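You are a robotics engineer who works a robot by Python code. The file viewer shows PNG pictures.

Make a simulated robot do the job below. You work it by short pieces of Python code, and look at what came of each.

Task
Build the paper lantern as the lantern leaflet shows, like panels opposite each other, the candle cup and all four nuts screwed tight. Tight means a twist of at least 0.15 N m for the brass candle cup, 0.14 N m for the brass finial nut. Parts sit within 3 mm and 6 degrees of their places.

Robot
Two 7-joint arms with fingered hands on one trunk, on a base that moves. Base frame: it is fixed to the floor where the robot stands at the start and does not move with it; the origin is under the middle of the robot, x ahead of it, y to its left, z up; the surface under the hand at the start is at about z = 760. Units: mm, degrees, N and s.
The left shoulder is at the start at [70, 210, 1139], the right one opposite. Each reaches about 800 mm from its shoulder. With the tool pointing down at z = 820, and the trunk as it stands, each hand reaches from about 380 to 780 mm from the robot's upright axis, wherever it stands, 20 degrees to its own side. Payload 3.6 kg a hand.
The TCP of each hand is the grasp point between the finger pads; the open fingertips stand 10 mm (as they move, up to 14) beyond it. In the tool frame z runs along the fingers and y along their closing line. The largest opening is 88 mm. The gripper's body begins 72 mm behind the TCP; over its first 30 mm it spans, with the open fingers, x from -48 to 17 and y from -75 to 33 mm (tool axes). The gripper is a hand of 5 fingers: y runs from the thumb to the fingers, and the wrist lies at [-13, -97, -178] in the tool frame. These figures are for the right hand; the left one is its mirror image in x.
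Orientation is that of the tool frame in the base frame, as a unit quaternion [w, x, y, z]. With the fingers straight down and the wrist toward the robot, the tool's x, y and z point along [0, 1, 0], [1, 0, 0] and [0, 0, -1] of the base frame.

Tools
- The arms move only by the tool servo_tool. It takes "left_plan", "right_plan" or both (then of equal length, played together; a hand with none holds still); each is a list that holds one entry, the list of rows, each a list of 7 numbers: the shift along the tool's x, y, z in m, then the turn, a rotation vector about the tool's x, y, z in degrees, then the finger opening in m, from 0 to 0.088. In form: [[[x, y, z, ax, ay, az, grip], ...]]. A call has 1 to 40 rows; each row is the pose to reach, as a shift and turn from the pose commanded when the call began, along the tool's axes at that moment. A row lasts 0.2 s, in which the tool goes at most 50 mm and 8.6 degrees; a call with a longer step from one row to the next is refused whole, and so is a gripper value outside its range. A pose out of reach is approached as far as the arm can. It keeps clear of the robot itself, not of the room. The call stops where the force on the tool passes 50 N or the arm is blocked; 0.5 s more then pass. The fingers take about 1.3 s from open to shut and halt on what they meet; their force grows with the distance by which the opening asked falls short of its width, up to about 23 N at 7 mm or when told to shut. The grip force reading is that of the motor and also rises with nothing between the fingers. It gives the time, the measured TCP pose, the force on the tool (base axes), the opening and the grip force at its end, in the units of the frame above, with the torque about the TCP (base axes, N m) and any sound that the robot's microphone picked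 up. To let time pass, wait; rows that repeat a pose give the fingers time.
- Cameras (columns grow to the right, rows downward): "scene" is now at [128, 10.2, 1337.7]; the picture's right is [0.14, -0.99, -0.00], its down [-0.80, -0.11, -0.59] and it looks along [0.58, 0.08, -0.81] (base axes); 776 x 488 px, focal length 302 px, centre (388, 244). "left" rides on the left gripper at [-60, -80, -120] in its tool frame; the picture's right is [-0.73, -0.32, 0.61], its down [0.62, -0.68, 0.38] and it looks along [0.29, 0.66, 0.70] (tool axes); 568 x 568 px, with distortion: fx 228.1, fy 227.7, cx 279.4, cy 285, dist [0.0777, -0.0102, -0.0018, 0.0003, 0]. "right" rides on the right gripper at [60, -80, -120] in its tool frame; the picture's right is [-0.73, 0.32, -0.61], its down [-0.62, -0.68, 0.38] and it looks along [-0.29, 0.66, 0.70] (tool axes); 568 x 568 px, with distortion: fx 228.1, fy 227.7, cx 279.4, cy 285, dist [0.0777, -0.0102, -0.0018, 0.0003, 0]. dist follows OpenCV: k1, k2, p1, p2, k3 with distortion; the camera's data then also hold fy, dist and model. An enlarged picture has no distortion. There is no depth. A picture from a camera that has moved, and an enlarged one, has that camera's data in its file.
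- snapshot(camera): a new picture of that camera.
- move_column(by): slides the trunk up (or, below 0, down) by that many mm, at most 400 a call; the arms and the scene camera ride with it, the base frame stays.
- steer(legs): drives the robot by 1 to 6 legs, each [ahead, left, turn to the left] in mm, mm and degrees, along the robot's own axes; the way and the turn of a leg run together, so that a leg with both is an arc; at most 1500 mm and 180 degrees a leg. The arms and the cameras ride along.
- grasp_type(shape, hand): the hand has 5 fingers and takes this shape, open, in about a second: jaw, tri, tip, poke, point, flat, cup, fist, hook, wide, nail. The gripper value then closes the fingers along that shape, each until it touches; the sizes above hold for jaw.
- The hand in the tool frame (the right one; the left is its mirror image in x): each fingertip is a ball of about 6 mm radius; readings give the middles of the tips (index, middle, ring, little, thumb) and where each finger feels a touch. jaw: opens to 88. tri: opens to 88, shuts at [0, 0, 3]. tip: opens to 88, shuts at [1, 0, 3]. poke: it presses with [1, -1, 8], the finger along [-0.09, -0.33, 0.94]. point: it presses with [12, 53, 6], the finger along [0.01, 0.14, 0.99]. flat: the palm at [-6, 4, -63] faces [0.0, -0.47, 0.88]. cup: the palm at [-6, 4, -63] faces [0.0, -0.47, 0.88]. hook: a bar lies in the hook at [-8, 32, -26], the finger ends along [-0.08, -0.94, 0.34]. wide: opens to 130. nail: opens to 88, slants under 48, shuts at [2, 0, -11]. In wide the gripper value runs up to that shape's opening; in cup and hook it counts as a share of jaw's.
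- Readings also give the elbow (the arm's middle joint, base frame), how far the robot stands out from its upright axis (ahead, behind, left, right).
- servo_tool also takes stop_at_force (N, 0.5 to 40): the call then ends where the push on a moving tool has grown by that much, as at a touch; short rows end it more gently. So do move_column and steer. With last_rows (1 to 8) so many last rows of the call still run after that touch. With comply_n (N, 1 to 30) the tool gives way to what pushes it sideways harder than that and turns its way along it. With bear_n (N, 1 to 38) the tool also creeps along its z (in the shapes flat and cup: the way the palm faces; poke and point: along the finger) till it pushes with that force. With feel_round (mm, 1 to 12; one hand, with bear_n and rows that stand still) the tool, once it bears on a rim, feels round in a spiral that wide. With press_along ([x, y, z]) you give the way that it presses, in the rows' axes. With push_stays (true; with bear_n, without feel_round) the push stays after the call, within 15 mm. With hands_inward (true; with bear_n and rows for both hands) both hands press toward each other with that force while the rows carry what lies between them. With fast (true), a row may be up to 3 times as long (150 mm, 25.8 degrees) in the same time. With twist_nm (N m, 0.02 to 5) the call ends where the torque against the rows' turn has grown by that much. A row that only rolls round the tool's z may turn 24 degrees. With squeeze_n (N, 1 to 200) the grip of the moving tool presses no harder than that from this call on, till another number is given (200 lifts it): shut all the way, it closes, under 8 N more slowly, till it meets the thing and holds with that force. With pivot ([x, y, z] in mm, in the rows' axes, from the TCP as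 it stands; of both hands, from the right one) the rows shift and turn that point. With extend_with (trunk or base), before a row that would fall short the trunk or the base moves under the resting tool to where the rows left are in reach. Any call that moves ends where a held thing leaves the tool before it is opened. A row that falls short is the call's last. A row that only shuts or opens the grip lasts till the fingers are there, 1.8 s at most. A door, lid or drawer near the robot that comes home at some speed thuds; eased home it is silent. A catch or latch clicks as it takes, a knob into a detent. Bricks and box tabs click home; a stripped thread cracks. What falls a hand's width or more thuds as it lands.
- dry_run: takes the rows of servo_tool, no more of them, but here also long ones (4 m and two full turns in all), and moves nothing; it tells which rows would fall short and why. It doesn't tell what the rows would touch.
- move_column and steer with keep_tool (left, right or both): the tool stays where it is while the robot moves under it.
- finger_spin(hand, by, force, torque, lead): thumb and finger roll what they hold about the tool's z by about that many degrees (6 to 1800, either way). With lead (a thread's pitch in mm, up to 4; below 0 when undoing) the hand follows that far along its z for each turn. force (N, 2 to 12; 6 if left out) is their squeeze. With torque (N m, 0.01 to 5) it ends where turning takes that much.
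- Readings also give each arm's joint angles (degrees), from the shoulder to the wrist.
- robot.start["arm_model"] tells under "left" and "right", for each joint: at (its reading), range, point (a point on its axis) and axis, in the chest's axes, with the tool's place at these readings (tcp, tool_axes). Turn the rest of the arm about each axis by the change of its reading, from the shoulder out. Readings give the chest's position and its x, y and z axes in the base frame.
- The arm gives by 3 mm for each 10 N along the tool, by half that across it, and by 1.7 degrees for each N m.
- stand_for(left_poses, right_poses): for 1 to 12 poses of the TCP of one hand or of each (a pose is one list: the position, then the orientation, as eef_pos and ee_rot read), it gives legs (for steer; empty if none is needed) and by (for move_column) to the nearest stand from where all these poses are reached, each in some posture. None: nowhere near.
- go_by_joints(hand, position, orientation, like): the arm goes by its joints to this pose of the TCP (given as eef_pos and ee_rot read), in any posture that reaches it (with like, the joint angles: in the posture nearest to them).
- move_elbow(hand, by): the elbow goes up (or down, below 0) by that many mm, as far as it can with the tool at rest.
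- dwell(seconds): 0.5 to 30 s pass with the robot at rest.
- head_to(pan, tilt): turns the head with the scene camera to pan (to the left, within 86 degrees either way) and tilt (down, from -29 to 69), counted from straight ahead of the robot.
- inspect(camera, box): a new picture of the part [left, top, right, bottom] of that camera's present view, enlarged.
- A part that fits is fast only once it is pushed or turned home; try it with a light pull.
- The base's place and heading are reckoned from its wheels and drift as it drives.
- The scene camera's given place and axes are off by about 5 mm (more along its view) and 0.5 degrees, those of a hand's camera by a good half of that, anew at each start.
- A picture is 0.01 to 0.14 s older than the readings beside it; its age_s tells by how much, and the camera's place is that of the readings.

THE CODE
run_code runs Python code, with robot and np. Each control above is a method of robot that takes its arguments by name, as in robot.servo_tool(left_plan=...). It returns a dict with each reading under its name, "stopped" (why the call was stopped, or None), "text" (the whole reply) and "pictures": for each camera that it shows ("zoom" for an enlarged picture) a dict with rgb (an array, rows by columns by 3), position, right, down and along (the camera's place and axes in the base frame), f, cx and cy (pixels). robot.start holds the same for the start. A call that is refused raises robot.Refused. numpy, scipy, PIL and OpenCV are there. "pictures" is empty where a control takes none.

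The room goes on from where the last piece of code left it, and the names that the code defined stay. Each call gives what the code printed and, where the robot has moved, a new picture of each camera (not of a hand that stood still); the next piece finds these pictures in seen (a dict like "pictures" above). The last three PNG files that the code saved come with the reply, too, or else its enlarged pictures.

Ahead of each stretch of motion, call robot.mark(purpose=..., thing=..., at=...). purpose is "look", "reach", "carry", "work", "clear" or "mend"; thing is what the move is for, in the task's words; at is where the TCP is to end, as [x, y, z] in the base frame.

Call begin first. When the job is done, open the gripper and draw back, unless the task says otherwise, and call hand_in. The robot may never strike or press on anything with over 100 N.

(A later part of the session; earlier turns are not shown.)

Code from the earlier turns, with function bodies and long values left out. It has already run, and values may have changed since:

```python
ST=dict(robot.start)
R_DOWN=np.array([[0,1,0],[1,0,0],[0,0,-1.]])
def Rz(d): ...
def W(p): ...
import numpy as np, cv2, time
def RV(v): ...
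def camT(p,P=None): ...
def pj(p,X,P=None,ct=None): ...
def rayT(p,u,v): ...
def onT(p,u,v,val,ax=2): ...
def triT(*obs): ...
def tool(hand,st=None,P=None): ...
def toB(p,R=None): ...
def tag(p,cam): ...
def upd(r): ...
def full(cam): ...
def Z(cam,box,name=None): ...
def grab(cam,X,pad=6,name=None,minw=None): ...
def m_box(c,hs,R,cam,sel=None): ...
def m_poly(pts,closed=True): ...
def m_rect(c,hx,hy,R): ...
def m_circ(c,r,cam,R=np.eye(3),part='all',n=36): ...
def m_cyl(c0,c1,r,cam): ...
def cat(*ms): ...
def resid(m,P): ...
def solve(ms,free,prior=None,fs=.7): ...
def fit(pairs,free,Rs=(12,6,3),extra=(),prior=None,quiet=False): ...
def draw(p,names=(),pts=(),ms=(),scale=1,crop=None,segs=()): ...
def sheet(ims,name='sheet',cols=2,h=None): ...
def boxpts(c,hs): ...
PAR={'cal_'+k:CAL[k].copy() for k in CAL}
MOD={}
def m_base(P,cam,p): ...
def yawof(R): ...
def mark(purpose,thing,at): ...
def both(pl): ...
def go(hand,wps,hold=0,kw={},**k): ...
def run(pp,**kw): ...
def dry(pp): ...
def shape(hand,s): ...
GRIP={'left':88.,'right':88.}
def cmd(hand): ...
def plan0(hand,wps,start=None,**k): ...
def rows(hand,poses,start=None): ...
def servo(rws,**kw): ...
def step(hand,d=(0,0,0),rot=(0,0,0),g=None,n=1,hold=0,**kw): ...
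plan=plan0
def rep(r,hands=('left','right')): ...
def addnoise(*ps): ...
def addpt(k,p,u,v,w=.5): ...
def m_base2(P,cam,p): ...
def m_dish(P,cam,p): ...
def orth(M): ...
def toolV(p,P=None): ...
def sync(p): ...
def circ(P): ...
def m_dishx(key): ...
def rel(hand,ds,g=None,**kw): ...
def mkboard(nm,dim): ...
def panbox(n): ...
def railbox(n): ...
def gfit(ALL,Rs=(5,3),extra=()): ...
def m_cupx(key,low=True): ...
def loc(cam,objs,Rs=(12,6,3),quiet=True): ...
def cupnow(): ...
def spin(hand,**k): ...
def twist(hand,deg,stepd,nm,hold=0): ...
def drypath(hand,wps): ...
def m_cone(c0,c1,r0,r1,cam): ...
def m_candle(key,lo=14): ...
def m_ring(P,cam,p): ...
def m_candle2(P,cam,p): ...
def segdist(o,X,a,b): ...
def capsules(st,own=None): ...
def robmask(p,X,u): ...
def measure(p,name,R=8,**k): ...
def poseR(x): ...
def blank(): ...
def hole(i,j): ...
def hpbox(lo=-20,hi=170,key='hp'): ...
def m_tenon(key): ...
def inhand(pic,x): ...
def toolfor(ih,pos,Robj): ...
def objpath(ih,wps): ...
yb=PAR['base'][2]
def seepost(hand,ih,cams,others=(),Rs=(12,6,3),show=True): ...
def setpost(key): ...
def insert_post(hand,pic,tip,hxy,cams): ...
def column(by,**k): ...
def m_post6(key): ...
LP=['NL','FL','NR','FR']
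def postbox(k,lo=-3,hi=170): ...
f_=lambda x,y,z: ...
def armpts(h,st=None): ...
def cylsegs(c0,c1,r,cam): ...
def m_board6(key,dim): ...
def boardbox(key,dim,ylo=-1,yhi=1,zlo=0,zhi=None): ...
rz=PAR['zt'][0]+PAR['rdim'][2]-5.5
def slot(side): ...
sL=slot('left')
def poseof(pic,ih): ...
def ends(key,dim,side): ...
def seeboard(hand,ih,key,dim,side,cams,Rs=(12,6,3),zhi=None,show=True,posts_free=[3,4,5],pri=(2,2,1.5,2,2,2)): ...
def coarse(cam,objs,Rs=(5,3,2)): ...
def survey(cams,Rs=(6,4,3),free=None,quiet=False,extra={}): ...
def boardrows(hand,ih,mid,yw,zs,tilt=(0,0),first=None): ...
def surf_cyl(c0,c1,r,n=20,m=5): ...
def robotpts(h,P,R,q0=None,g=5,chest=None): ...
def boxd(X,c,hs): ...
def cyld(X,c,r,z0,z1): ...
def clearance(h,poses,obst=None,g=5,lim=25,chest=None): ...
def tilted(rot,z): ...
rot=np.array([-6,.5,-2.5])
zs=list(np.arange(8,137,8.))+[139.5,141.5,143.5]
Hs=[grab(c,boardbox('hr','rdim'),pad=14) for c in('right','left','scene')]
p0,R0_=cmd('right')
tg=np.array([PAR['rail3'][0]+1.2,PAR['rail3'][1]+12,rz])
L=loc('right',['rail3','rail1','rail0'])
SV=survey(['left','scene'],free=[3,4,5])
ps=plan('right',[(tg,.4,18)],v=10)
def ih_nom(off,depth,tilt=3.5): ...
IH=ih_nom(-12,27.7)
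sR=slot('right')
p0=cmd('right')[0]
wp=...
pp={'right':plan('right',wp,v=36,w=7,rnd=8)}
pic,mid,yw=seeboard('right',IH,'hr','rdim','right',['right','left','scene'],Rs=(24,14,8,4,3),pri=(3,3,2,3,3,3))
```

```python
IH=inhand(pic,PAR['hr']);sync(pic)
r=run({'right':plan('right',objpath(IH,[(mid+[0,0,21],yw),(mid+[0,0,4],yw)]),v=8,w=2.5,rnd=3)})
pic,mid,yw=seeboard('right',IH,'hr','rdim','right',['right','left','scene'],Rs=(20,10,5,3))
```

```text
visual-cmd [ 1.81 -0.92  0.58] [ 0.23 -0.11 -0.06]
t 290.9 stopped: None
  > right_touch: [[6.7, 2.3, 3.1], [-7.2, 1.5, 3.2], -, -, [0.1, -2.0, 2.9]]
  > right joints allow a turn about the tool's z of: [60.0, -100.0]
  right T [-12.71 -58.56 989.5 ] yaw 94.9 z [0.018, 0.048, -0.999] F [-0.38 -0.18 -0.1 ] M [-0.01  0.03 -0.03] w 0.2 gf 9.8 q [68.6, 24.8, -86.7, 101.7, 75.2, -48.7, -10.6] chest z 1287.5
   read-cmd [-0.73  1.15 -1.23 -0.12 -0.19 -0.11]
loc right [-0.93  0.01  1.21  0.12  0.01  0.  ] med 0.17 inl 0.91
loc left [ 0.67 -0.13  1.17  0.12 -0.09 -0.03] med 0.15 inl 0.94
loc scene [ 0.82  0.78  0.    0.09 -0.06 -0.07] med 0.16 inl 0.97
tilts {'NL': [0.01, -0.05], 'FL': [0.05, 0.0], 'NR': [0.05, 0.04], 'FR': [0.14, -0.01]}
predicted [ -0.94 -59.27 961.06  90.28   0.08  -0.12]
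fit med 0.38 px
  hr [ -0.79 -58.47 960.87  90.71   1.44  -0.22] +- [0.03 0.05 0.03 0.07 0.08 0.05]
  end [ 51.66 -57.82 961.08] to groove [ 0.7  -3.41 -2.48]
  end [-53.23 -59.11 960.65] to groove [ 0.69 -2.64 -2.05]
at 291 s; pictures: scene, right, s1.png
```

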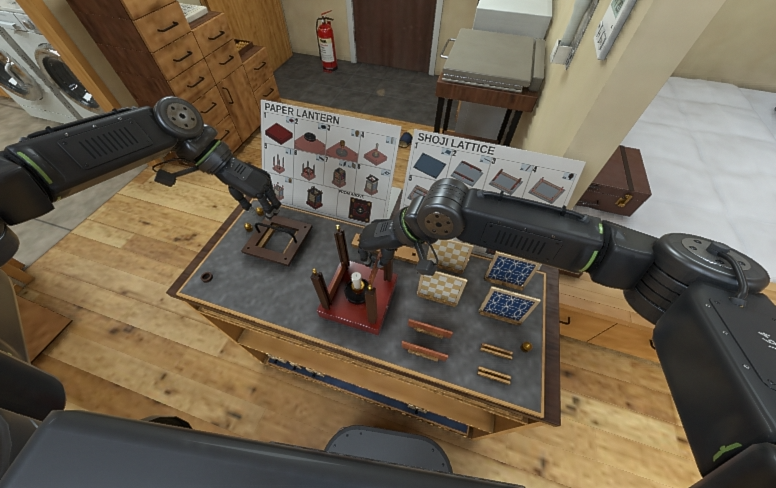

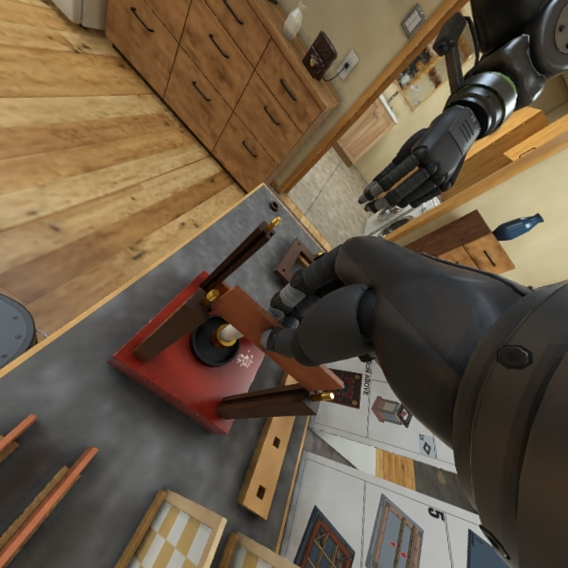

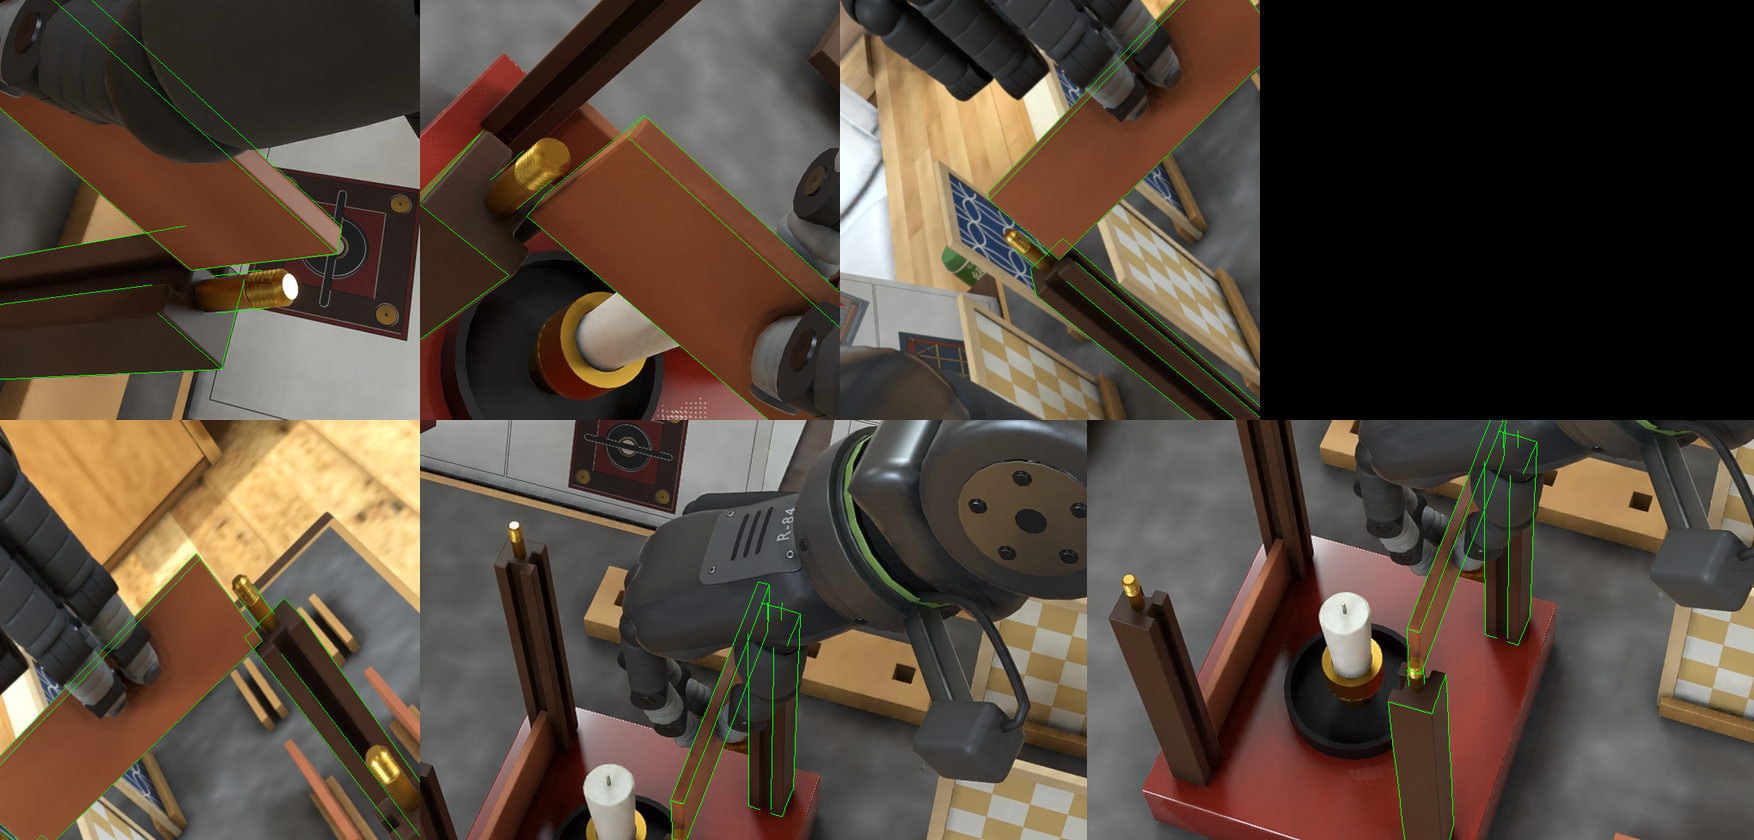

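```python
IH=inhand(pic,PAR['hr']);sync(pic)
ps=boardrows('right',IH,mid,yw,[961,961,959.5,956.5,953,950],tilt=(.5,0))
r=run({'right':ps},stop_at_force=3)
pic,mid,yw=seeboard('right',IH,'hr','rdim','right',['right','left','scene'],Rs=(16,8,4,3))
P,R=toolV(pic);print(P,cmd('right')[0])
clearance('right',[(P+[0,0,-z],R) for z in(40,80,110,125,141)],g=14)
```

```text
visual-cmd [-1.    2.37 -1.57] [ 0.08 -0.12 -0.07]
t 292.8 stopped: None
  > right_touch: [[7.3, 1.5, 2.7], [-6.2, 0.4, 2.7], -, -, [-0.9, -3.3, 2.5]]
  > right joints allow a turn about the tool's z of: [60.0, -100.0]
  right T [-12.44 -61.42 980.2 ] yaw 94.4 z [0.012, 0.029, -1.0] F [ 0.43 -0.58 -0.9 ] M [0.03 0.01 0.  ] w 0.2 gf 10.1 q [68.0, 24.7, -87.3, 101.0, 74.6, -49.0, -10.4] chest z 1287.5
   read-cmd [-0.28 -1.61  1.88 -0.36  0.09 -0.12]
loc right [ 0.22 -0.33  2.23  0.04  0.05 -0.02] med 0.22 inl 0.89
loc left [ 0.56 -0.1   0.93  0.08 -0.05 -0.03] med 0.13 inl 0.93
loc scene [ 0.11  0.64  0.04  0.08 -0.01 -0.05] med 0.16 inl 0.96
tilts {'NL': [-0.06, -0.08], 'FL': [0.01, 0.06], 'NR': [0.27, 0.05], 'FR': [0.48, -0.01]}
predicted [  0.22 -62.32 951.52  90.19   0.2   -0.06]
fit med 0.28 px
  hr [  0.31 -62.14 951.33  90.24   0.55   0.03] +- [0.03 0.05 0.03 0.07 0.08 0.05]
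  end [ 52.76 -61.92 951.31] to groove [-0.39 -0.19  7.29]
  end [-52.14 -62.36 951.35] to groove [-0.39  0.02  7.25]
[-11.87 -60.47 979.82] [-12.16 -59.81 978.32]
ik [ 55.  19. -93.  82.  74. -36. -26.] 0.0 {'fingers-candle': 3, 'palm-FR': 14, 'palm-NR': 18, 'fingers-NR': 18, 'fingers-FR': 20}
at 293 s; pictures: scene, right, s1.png
```

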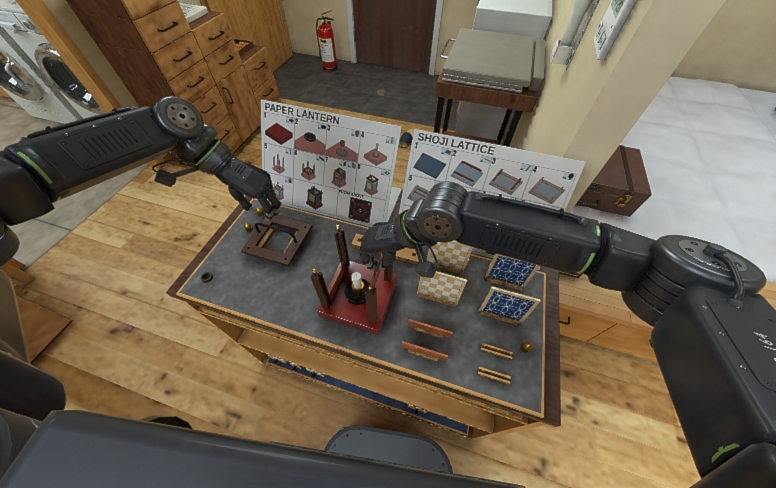

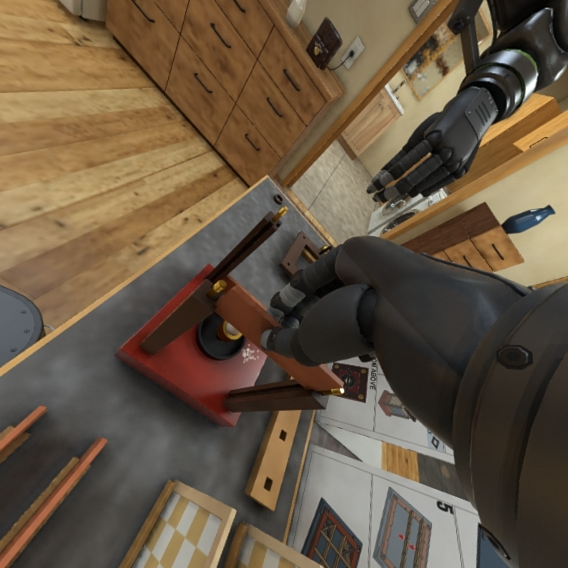

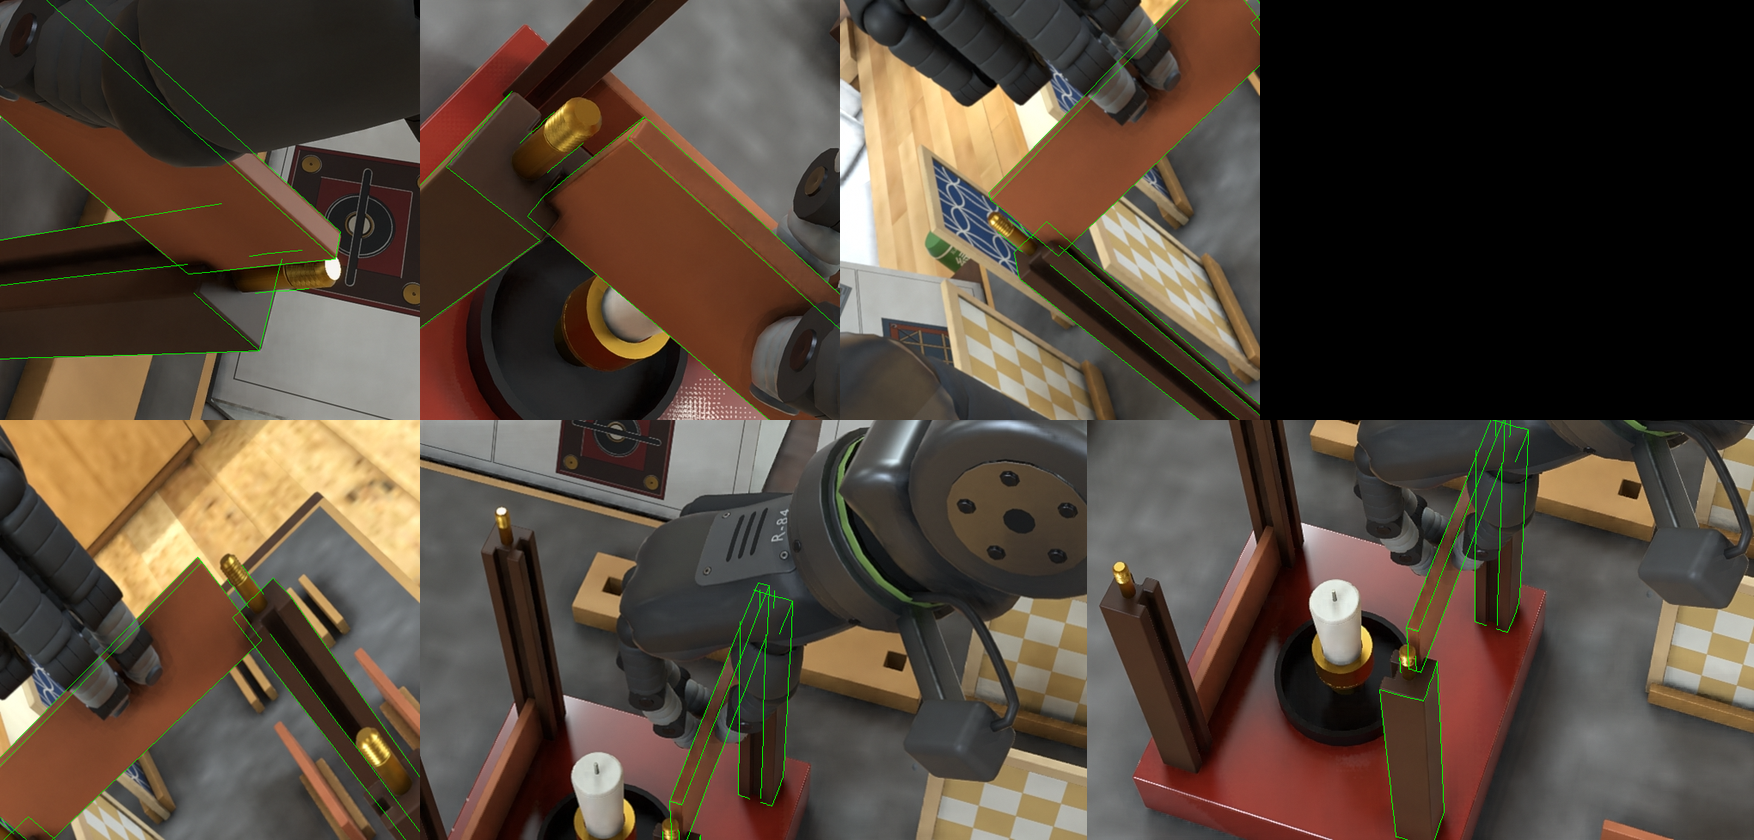

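```python
def slide(hand,pic,key,rot,shift,zend,stopf=5,rs=25,rl=60):
    P,R=toolV(pic);sync(pic);pv=P+R@np.array([0,-1.3,2.7]);D=PAR[key][2]-zend
    zs=list(np.linspace(0,D-5,int((D-5)/8)+1)[1:])+[D-2,D,D+2,D+3.5];ps=[]
    for z in zs:
        Q=RV(np.array(rot,float)*np.clip((z-rs)/rl,0,1));ps.append((pv+Q@(P-pv)+[0,0,-z]+np.array(shift,float)*min(1,z/25),Q@R,0))
    return run({hand:ps},stop_at_force=stopf)
r=slide('right',pic,'hr',(5,0,-2),(-.4,.8,0),809.2)
PAR['rR']=np.r_[sR,90.3,0,0];MOD['rR']=m_board6('rR','rdim')
SV=survey(['right','left','scene'],free=[3,4,5])
Hs=[grab(c,boardbox('rR','rdim'),pad=14) for c in('right','left','scene')]
print(toolV(Hs[0])[0])
sheet([draw(p,['rR']) for p in Hs],'s1',cols=3)
```

```text
visual-cmd [ 0.29 -0.66  1.5 ] [-0.3  -0.06 -0.09]
t 299.7 stopped: stopped in row 21 (right hand): the force on the tool changed by as much as was asked; the commanded pose now lies on the row's line, as far along as the tool got
  > right_touch: [[6.8, 1.6, 2.7], [-8.8, 1.2, 2.9], -, -, [-1.8, -3.9, 3.2]]
  > right joints allow a turn about the tool's z of: [100.0, -90.0]
  > stopped in row 21 (right hand): the force on the tool changed by as much as was asked; the commanded pose now lies on the row's line, as far along as the tool got
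  right T [-12.3  -60.41 838.  ] yaw 92.6 z [0.016, 0.109, -0.994] F [-0.38  0.13  1.2 ] M [-0.03 -0.02  0.02] w 0.2 gf 10.0 q [52.9, 21.2, -91.6, 83.5, 73.1, -30.9, -25.9] chest z 1289.4
loc right [-0.27 -0.1   1.45 -0.01 -0.   -0.1 ] med 0.36 inl 0.87
loc left [-0.23  0.23  1.76  0.1   0.09 -0.01] med 0.22 inl 0.91
loc scene [-0.37  0.33  0.55  0.05  0.02  0.04] med 0.20 inl 0.92
tilts {'NL': [-0.15, 0.02], 'FL': [0.0, 0.16], 'NR': [0.95, 0.14], 'FR': [0.47, -0.45]}
[-12.43 -60.22 838.12]
at 300 s; pictures: scene, right, s1.png
```

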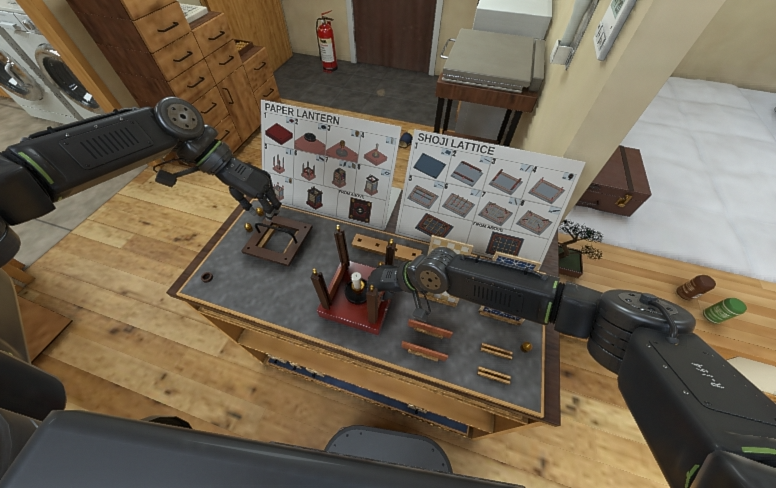

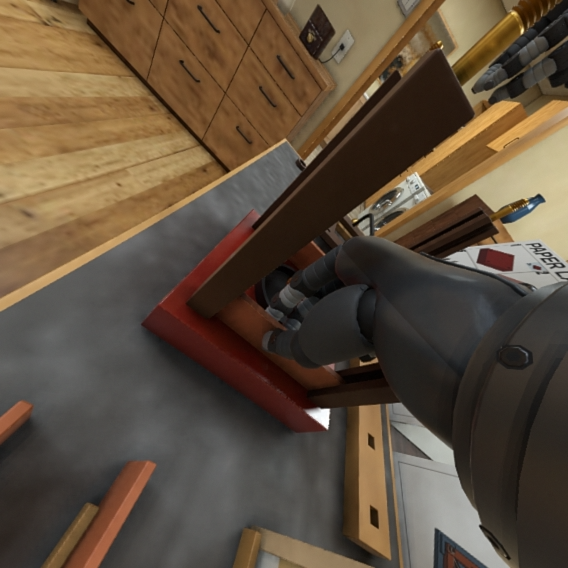

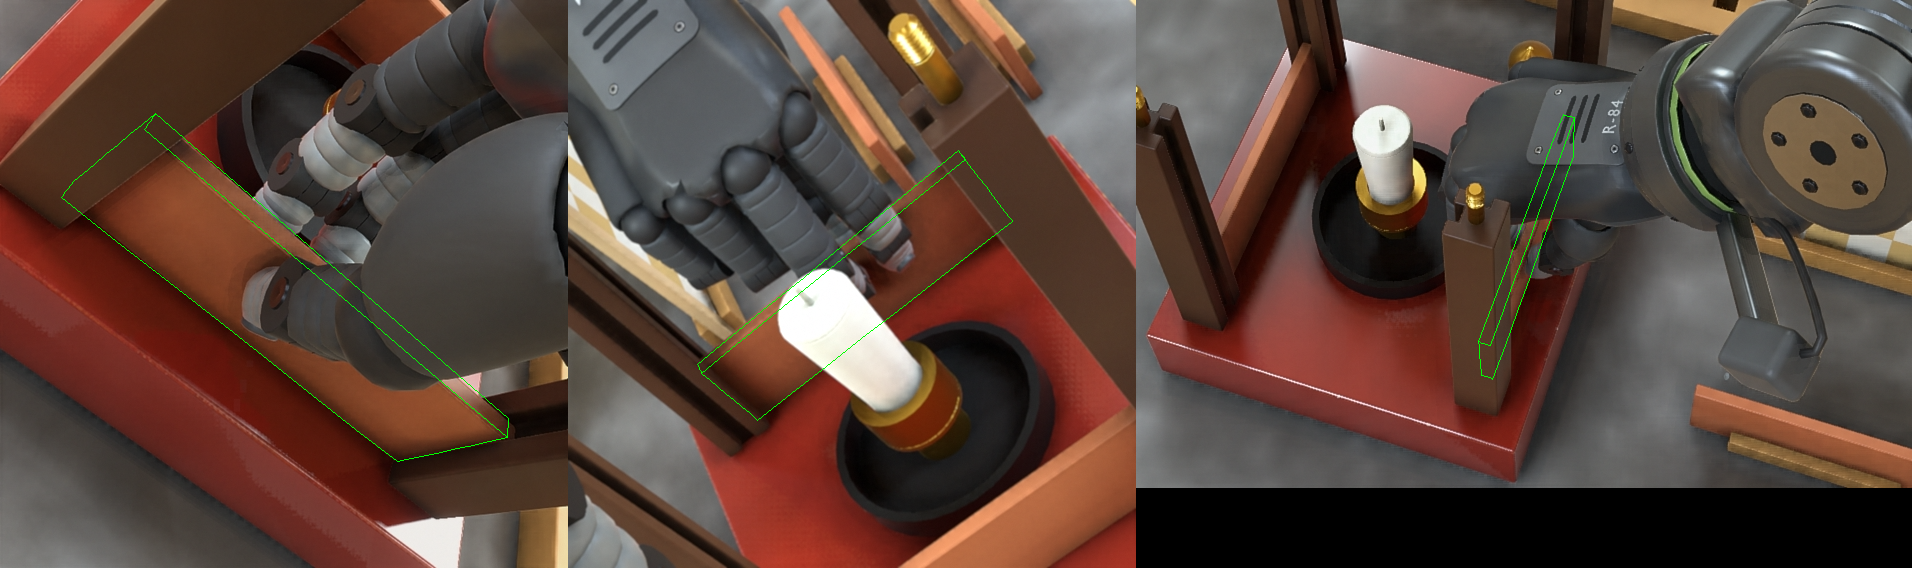

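```python
def release_up(hand,pic,thing,dz,g=15):
    sync(pic);p0,R0_=cmd(hand);mark('clear',thing,p0+[0,0,dz])
    ps=[(p0,R0_,g)];GRIP[hand]=g
    return run({hand:ps+plan(hand,[(p0+[0,0,dz],None,g)],v=32)})
r=release_up('right',Hs[0],'rail',160)
tg=np.array([PAR['rail0'][0]+1.4,PAR['rail0'][1]-22,rz])
mark('reach','rail',tg)
pp=both({'right':([((30,-260,1005),90,22),((55,-345,1000),90,22)],),
 'left':([((0,0,1025),-50,24),((-25,-170,1015),-8,24),(tg+[0,0,110],.4,24),(tg+[0,0,18],.4,22)],dict(v=40,w=7.5,rnd=14))})
# the right hand is through early, so that the two never come near
N=len(pp['left']);pr_=plan('right',[((30,-260,1005),90,22),((55,-345,1000),90,22)],v=42);pp['right']=pr_+pr_[-1:]*(N-len(pr_))
print(N,min(np.linalg.norm(a_[0]-b_[0]) for a_,b_ in zip(pp['left'],pp['right'])))
dry(pp);r=run(pp)
L=loc('left',['rail0','rail1','pan1']);print(toolV(L['rail0'])[0],tg)
SV=survey(['right','scene'],free=[3,4,5])
sheet([draw(L['rail0'],['rail0']),draw(SV['right','wide'],['rR']+LP)],'s2')
```

```text
visual-cmd [-0.13  0.19  0.12] [ 0.07 -0.12 -0.11]
t 302.7 stopped: None
  > right joints allow a turn about the tool's z of: [60.0, -120.0]
  right T [-12.03 -61.77 997.4 ] yaw 92.4 z [0.016, 0.109, -0.994] F [-0.18  0.38 -0.5 ] M [-0.   -0.01 -0.01] w 14.1 gf 0.1 q [66.4, 27.5, -84.6, 104.5, 72.9, -46.4, -8.5] chest z 1289.6
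   read-cmd [ 0.4  -1.55 -0.72 -0.07  0.14 -0.14]
18 174.94939021613547
dry: every row is in reach
left fingertips at the last pose, as now bent (base frame): [[522.0, -219.0, 813.0], [517.0, -206.0, 813.0], [489.0, -201.0, 862.0], [485.0, -193.0, 868.0], [484.0, -225.0, 813.0]]
right fingertips at the last pose, as now bent (base frame): [[611.0, -304.0, 996.0], [626.0, -299.0, 996.0], [645.0, -313.0, 1045.0], [654.0, -310.0, 1051.0], [628.0, -327.0, 996.0]]
t 307.6 stopped: None
  > left joints allow a turn about the tool's z of: [160.0, -50.0]
  > right joints allow a turn about the tool's z of: [100.0, -100.0]
  right T [  54.63 -346.82  997.6 ] yaw 90.0 z [-0.005, 0.005, -1.0] F [-0.74 -0.59  0.  ] M [-0.02 -0.   -0.01] w 19.9 gf 0.1 q [63.7, 66.3, -78.0, 105.2, 106.0, -55.0, -52.5] chest z 1289.4
  left T [ -27.32 -216.8   817.  ] yaw 0.4 z [0.0, 0.0, -1.0] F [-1.1   0.18  0.1 ] M [-0.   -0.01  0.  ] w 22.9 gf 0.1 q [66.8, 0.5, -123.9, 92.3, 21.9, -70.6, 114.3] chest z 1289.4
   read-cmd [-0.37 -1.82 -2.4   0.28  0.3   0.04]
   read-cmd [ 0.74 -0.91 -0.78 -0.    0.   -0.02]
loc left [ 0.82 -0.34  0.92 -0.12  0.13 -0.12] +- [0.18 0.14 0.06 0.04 0.06 0.04] med 0.31 inl 0.91
[ -27.52 -218.28  816.28] [ -28.06 -215.89  799.78]
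loc right [-2.02  0.07  3.18  0.13  0.02  0.01] med 0.22 inl 0.90
loc scene [-0.48  0.2   0.43 -0.04  0.02  0.  ] med 0.20 inl 0.95
tilts {'NL': [-0.05, -0.06], 'FL': [-0.25, 0.09], 'NR': [-0.03, 0.28], 'FR': [-0.04, -0.02]}
at 308 s; pictures: scene, right, left, s2.png
```

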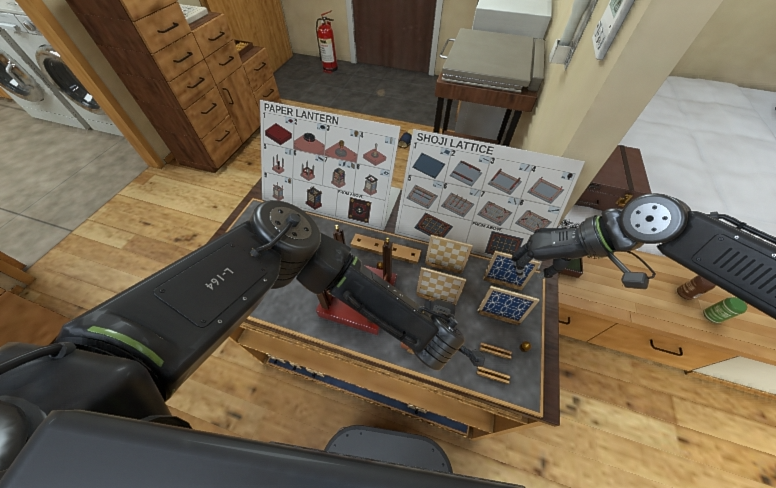

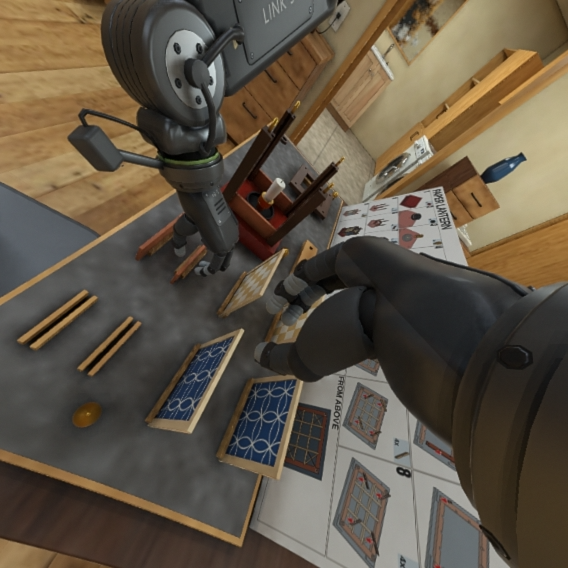

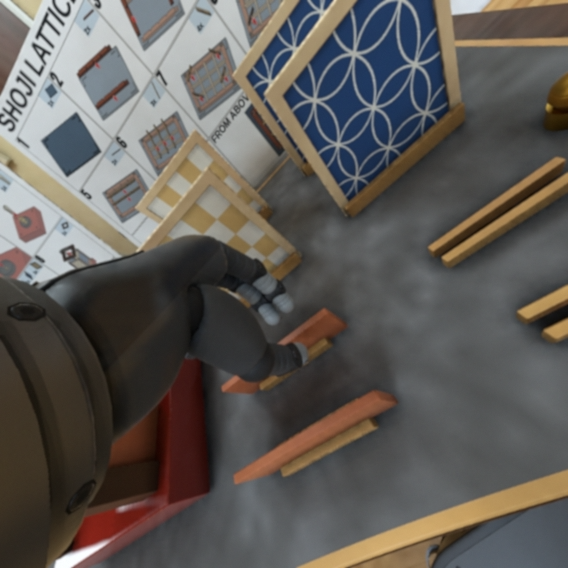

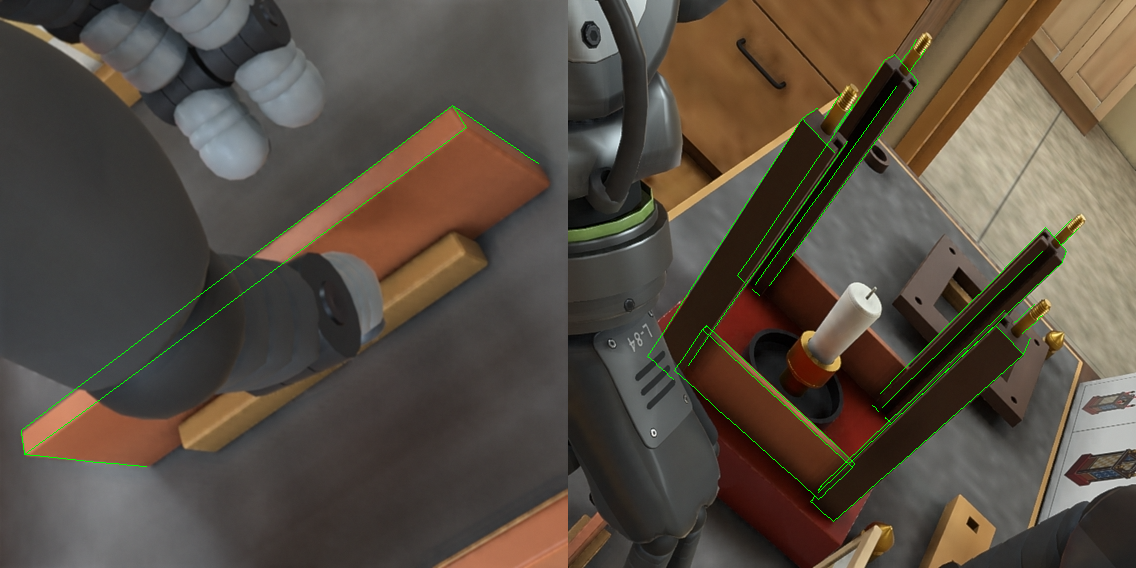

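```python
sync(L['rail0'])
ps=plan('left',[(tg,.4,18)],v=10)
r=run({'left':ps+[(ps[-1][0],ps[-1][1],0)]*2},squeeze_n=10);print(ST['left_fingertips'])
IH=ih_nom(22,27.7,2.5);sF=slot('far')
mark('carry','rail',toolfor(IH,sF,Rz(yb))[0])
p0=cmd('left')[0]
wp=[(p0+[0,0,25],None,None),(p0+[2,0,150],None,None)]+objpath(IH,[((5,-160,998),yb),((52,-40,1002),yb),(sF+[0,0,190],yb),(sF+[0,0,176],yb)])
pp={'left':plan('left',wp,v=36,w=7,rnd=8)};dry(pp);r=run(pp)
pic,mid,yw=seeboard('left',IH,'hr','rdim','far',['left','right','scene'],Rs=(24,14,8,4,3),pri=(3,3,2,3,3,3))
```

```text
visual-cmd [ 0.54 -2.39 -1.5 ] [-0.08  0.01  0.27]
t 310.3 stopped: None
  > left_mean force: [0.09, -0.28, 0.06]
  > left_touch: [[-7.3, 2.1, 3.3], [6.8, 2.2, 3.4], -, -, [-0.8, -2.9, 3.2]]
  > right_mean force: [-0.45, 0.02, -0.23]
  > left joints allow a turn about the tool's z of: [150.0, -50.0]
  left T [ -26.24 -214.64  800.3 ] yaw 0.5 z [0.007, 0.005, -1.0] F [ 0.02 -0.54 -1.  ] M [ 0.01 -0.01 -0.01] w 0.1 gf 10.3 q [62.3, 1.7, -121.9, 89.0, 18.2, -69.8, 111.6] chest z 1291.0
   read-cmd [ 1.82  1.25  0.52  0.27 -0.37  0.14]
[[-7.1, 7.0, 4.3], [7.1, 6.0, 3.6], [20.7, -6.6, -50.5], [30.0, -7.4, -54.8], [-0.3, -7.2, 1.6]]
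dry: every row is in reach
left fingertips at the last pose, as now bent (base frame): [[527.0, -13.0, 1010.0], [523.0, 0.0, 1011.0], [504.0, 8.0, 1064.0], [500.0, 16.0, 1069.0], [513.0, -11.0, 1012.0]]
t 313.6 stopped: None
  > left_touch: [[-7.2, 3.0, 2.6], [7.2, 2.2, 3.4], -, -, [-0.1, -3.1, 3.4]]
  > left joints allow a turn about the tool's z of: [40.0, -120.0]
  left T [  58.6  -25.9 1014.6] yaw 0.4 z [0.047, 0.006, -0.999] F [ 0.48  0.15 -0.6 ] M [-0.01  0.   -0.01] w 0.1 gf 10.1 q [98.4, 36.8, -119.1, 116.2, 40.7, -58.3, 90.7] chest z 1287.8
   read-cmd [-0.55 -1.22  1.61  0.35 -0.19 -0.  ]
loc left [ 0.56 -1.01 -0.73  0.06  0.16  0.06] med 0.13 inl 0.96
loc right [-1.13 -0.53  1.77  0.01 -0.05  0.18] med 0.28 inl 0.92
loc scene [-0.4   0.27  0.62  0.05 -0.01 -0.06] med 0.17 inl 0.95
tilts {'NL': [-0.05, -0.04], 'FL': [-0.1, 0.18], 'NR': [0.01, 0.15], 'FR': [0.07, 0.0]}
predicted [ 58.31  -3.14 987.23   0.28   0.39  -0.  ]
fit med 0.24 px
  hr [ 57.84  -4.74 987.17  -1.67  -1.91   3.78] +- [0.06 0.04 0.08 0.06 0.07 0.11]
  end [ 56.38 -57.14 989.02] to groove [  1.64   2.04 -30.42]
  end [ 59.31  47.66 985.32] to groove [ -1.58   2.15 -26.72]
at 314 s; pictures: scene, left, s1.png
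```

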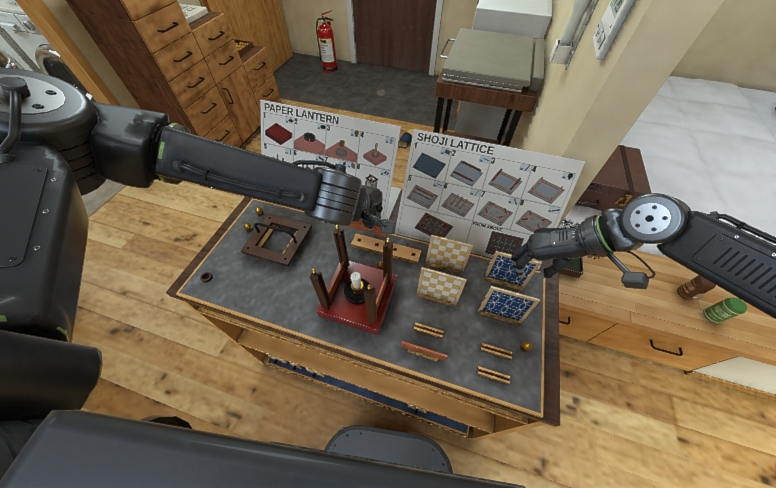

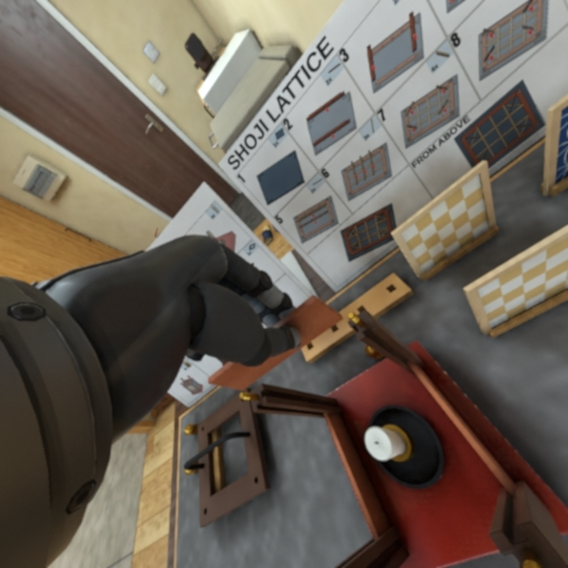

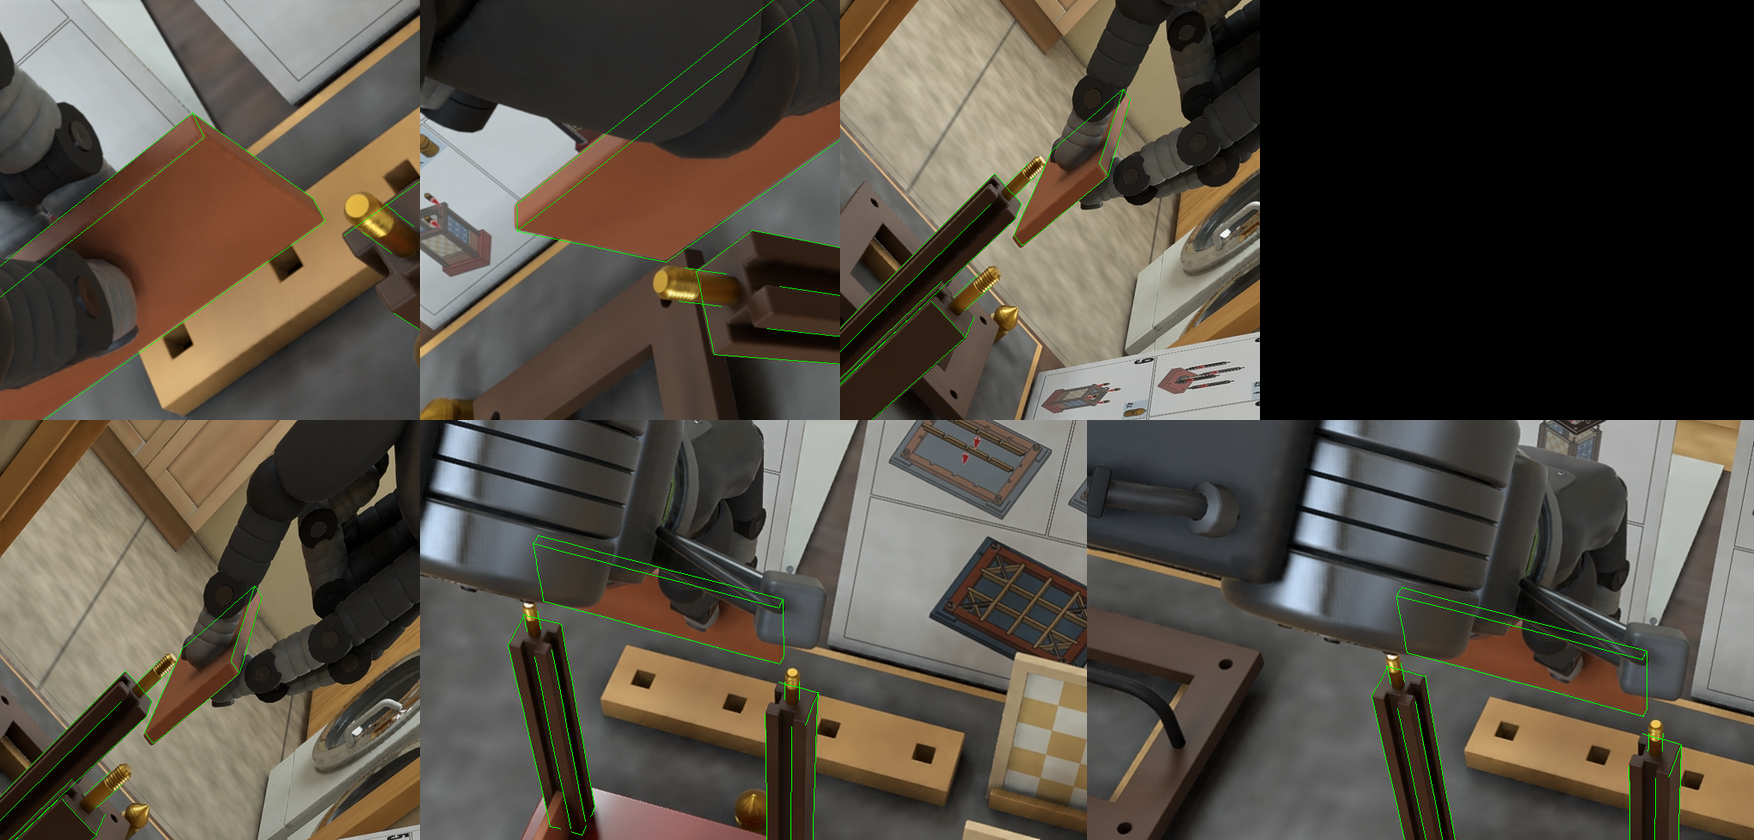

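```python
IH=inhand(pic,PAR['hr']);sync(pic)
r=run({'left':plan('left',objpath(IH,[(mid+[0,0,23],yw),(mid+[0,0,4],yw)]),v=8,w=2.5,rnd=3)})
pic,mid,yw=seeboard('left',IH,'hr','rdim','far',['left','right','scene'],Rs=(20,10,5,3))
```

```text
visual-cmd [ 0.64 -0.63  1.88] [ 0.39 -0.   -0.11]
t 315.2 stopped: None
  > left_touch: [[-6.9, 0.9, 3.0], [7.2, 3.7, 4.3], -, -, [-0.7, -2.6, 1.9]]
  > left joints allow a turn about the tool's z of: [50.0, -110.0]
  left T [ 58.54 -23.66 988.6 ] yaw 1.9 z [0.111, 0.042, -0.993] F [-0.03  0.22 -0.6 ] M [ 0.   -0.02  0.02] w 0.9 gf 10.0 q [94.9, 35.2, -121.2, 116.4, 30.9, -62.0, 97.8] chest z 1284.6
   read-cmd [-0.15  0.46 -1.06 -0.12 -0.15 -0.01]
loc left [-0.2  -1.38 -0.14  0.16  0.08  0.2 ] med 0.26 inl 0.89
loc right [-0.91 -0.52  1.81 -0.   -0.07  0.16] med 0.27 inl 0.91
loc scene [-0.19 -0.03  0.77  0.03 -0.   -0.09] med 0.17 inl 0.95
tilts {'NL': [-0.09, -0.06], 'FL': [0.0, 0.19], 'NR': [-0.0, 0.15], 'FR': [0.0, -0.04]}
predicted [ 58.77  -1.85 963.59   0.01   0.04  -0.13]
fit med 0.45 px
  hr [ 57.03  -2.24 963.7    1.76  -0.21   0.94] +- [0.08 0.04 0.09 0.07 0.08 0.14]
  end [ 58.64 -54.67 963.86] to groove [-0.73 -0.48 -5.26]
  end [ 55.42  50.18 963.54] to groove [ 2.31 -0.43 -4.94]
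at 315 s; pictures: scene, left, s1.png
```

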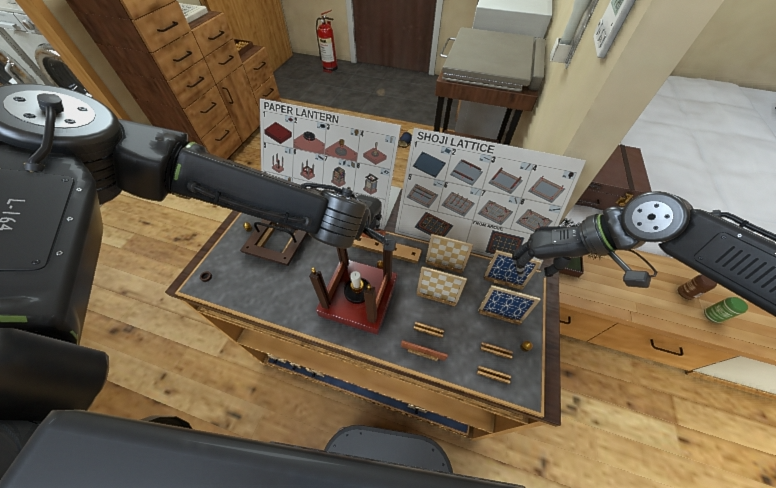

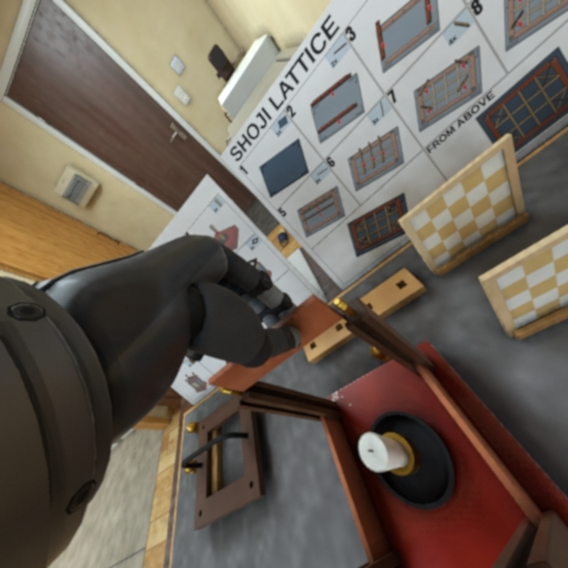

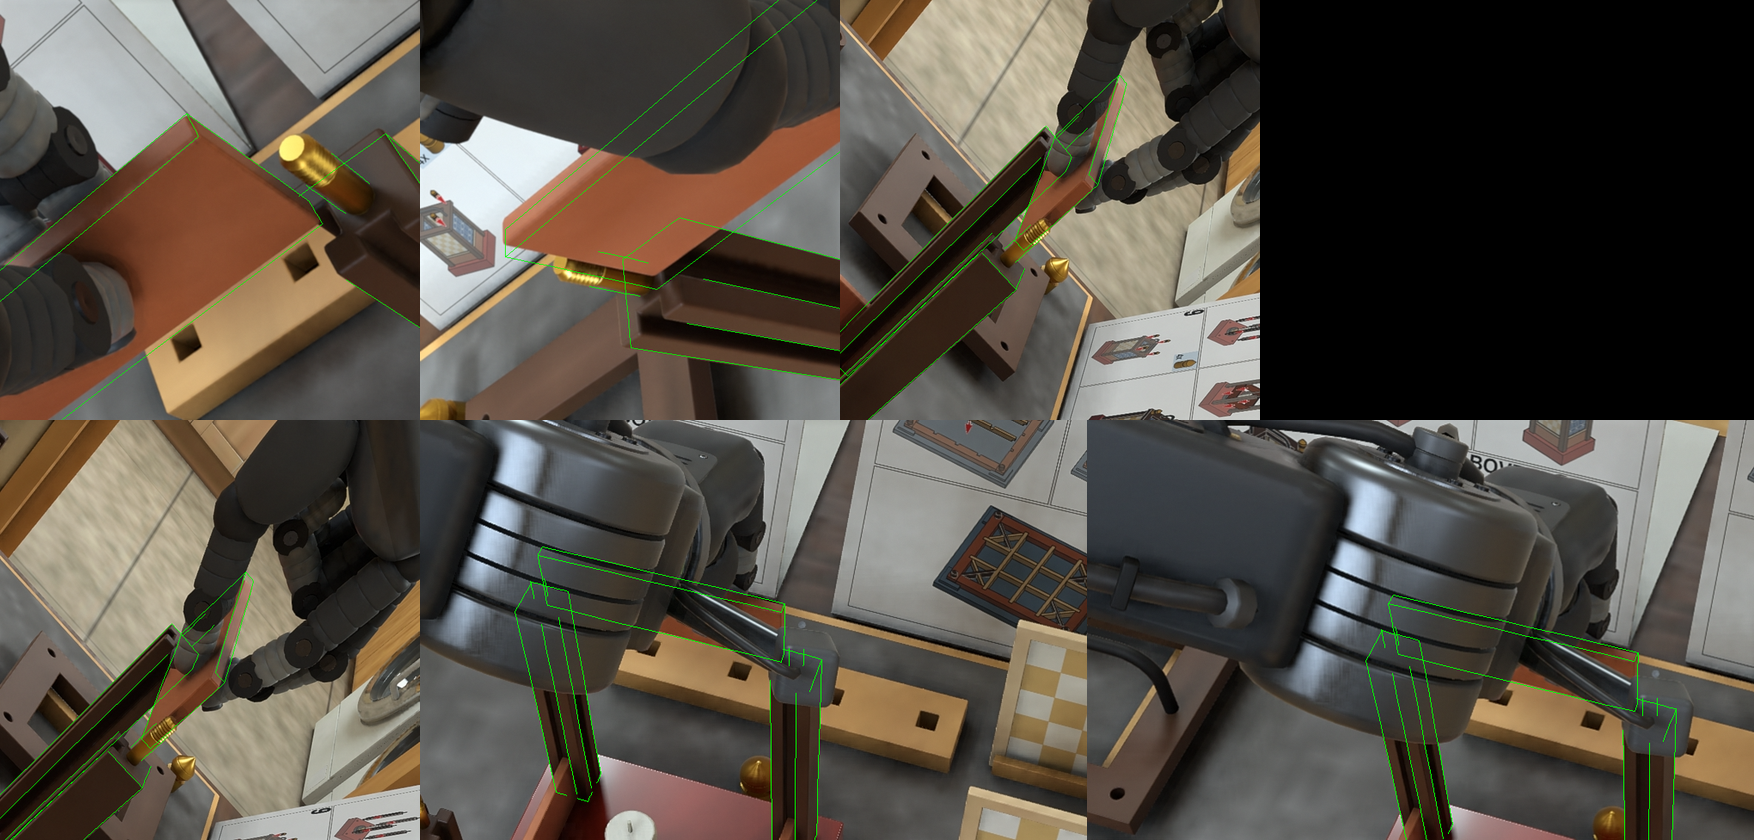

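```python
import inspect as _i
print(IH, cmd('left'))
full('left');Z('left',[0,0,568,568],'a1');Z('right',[0,0,568,568],'a2');Z('scene',[0,0,776,488],'a3')
```

```text
(array([20.4 , -3.05, 27.73]), array([[-0.04,  1.  ,  0.04],
       [ 0.99,  0.03,  0.11],
       [ 0.11,  0.04, -0.99]])) (array([ 58.69, -24.12, 989.66]), array([[-0.04,  0.99,  0.11],
       [ 1.  ,  0.03,  0.04],
       [ 0.04,  0.11, -0.99]]))
at 315 s; pictures: a1.png, a2.png, a3.png
```

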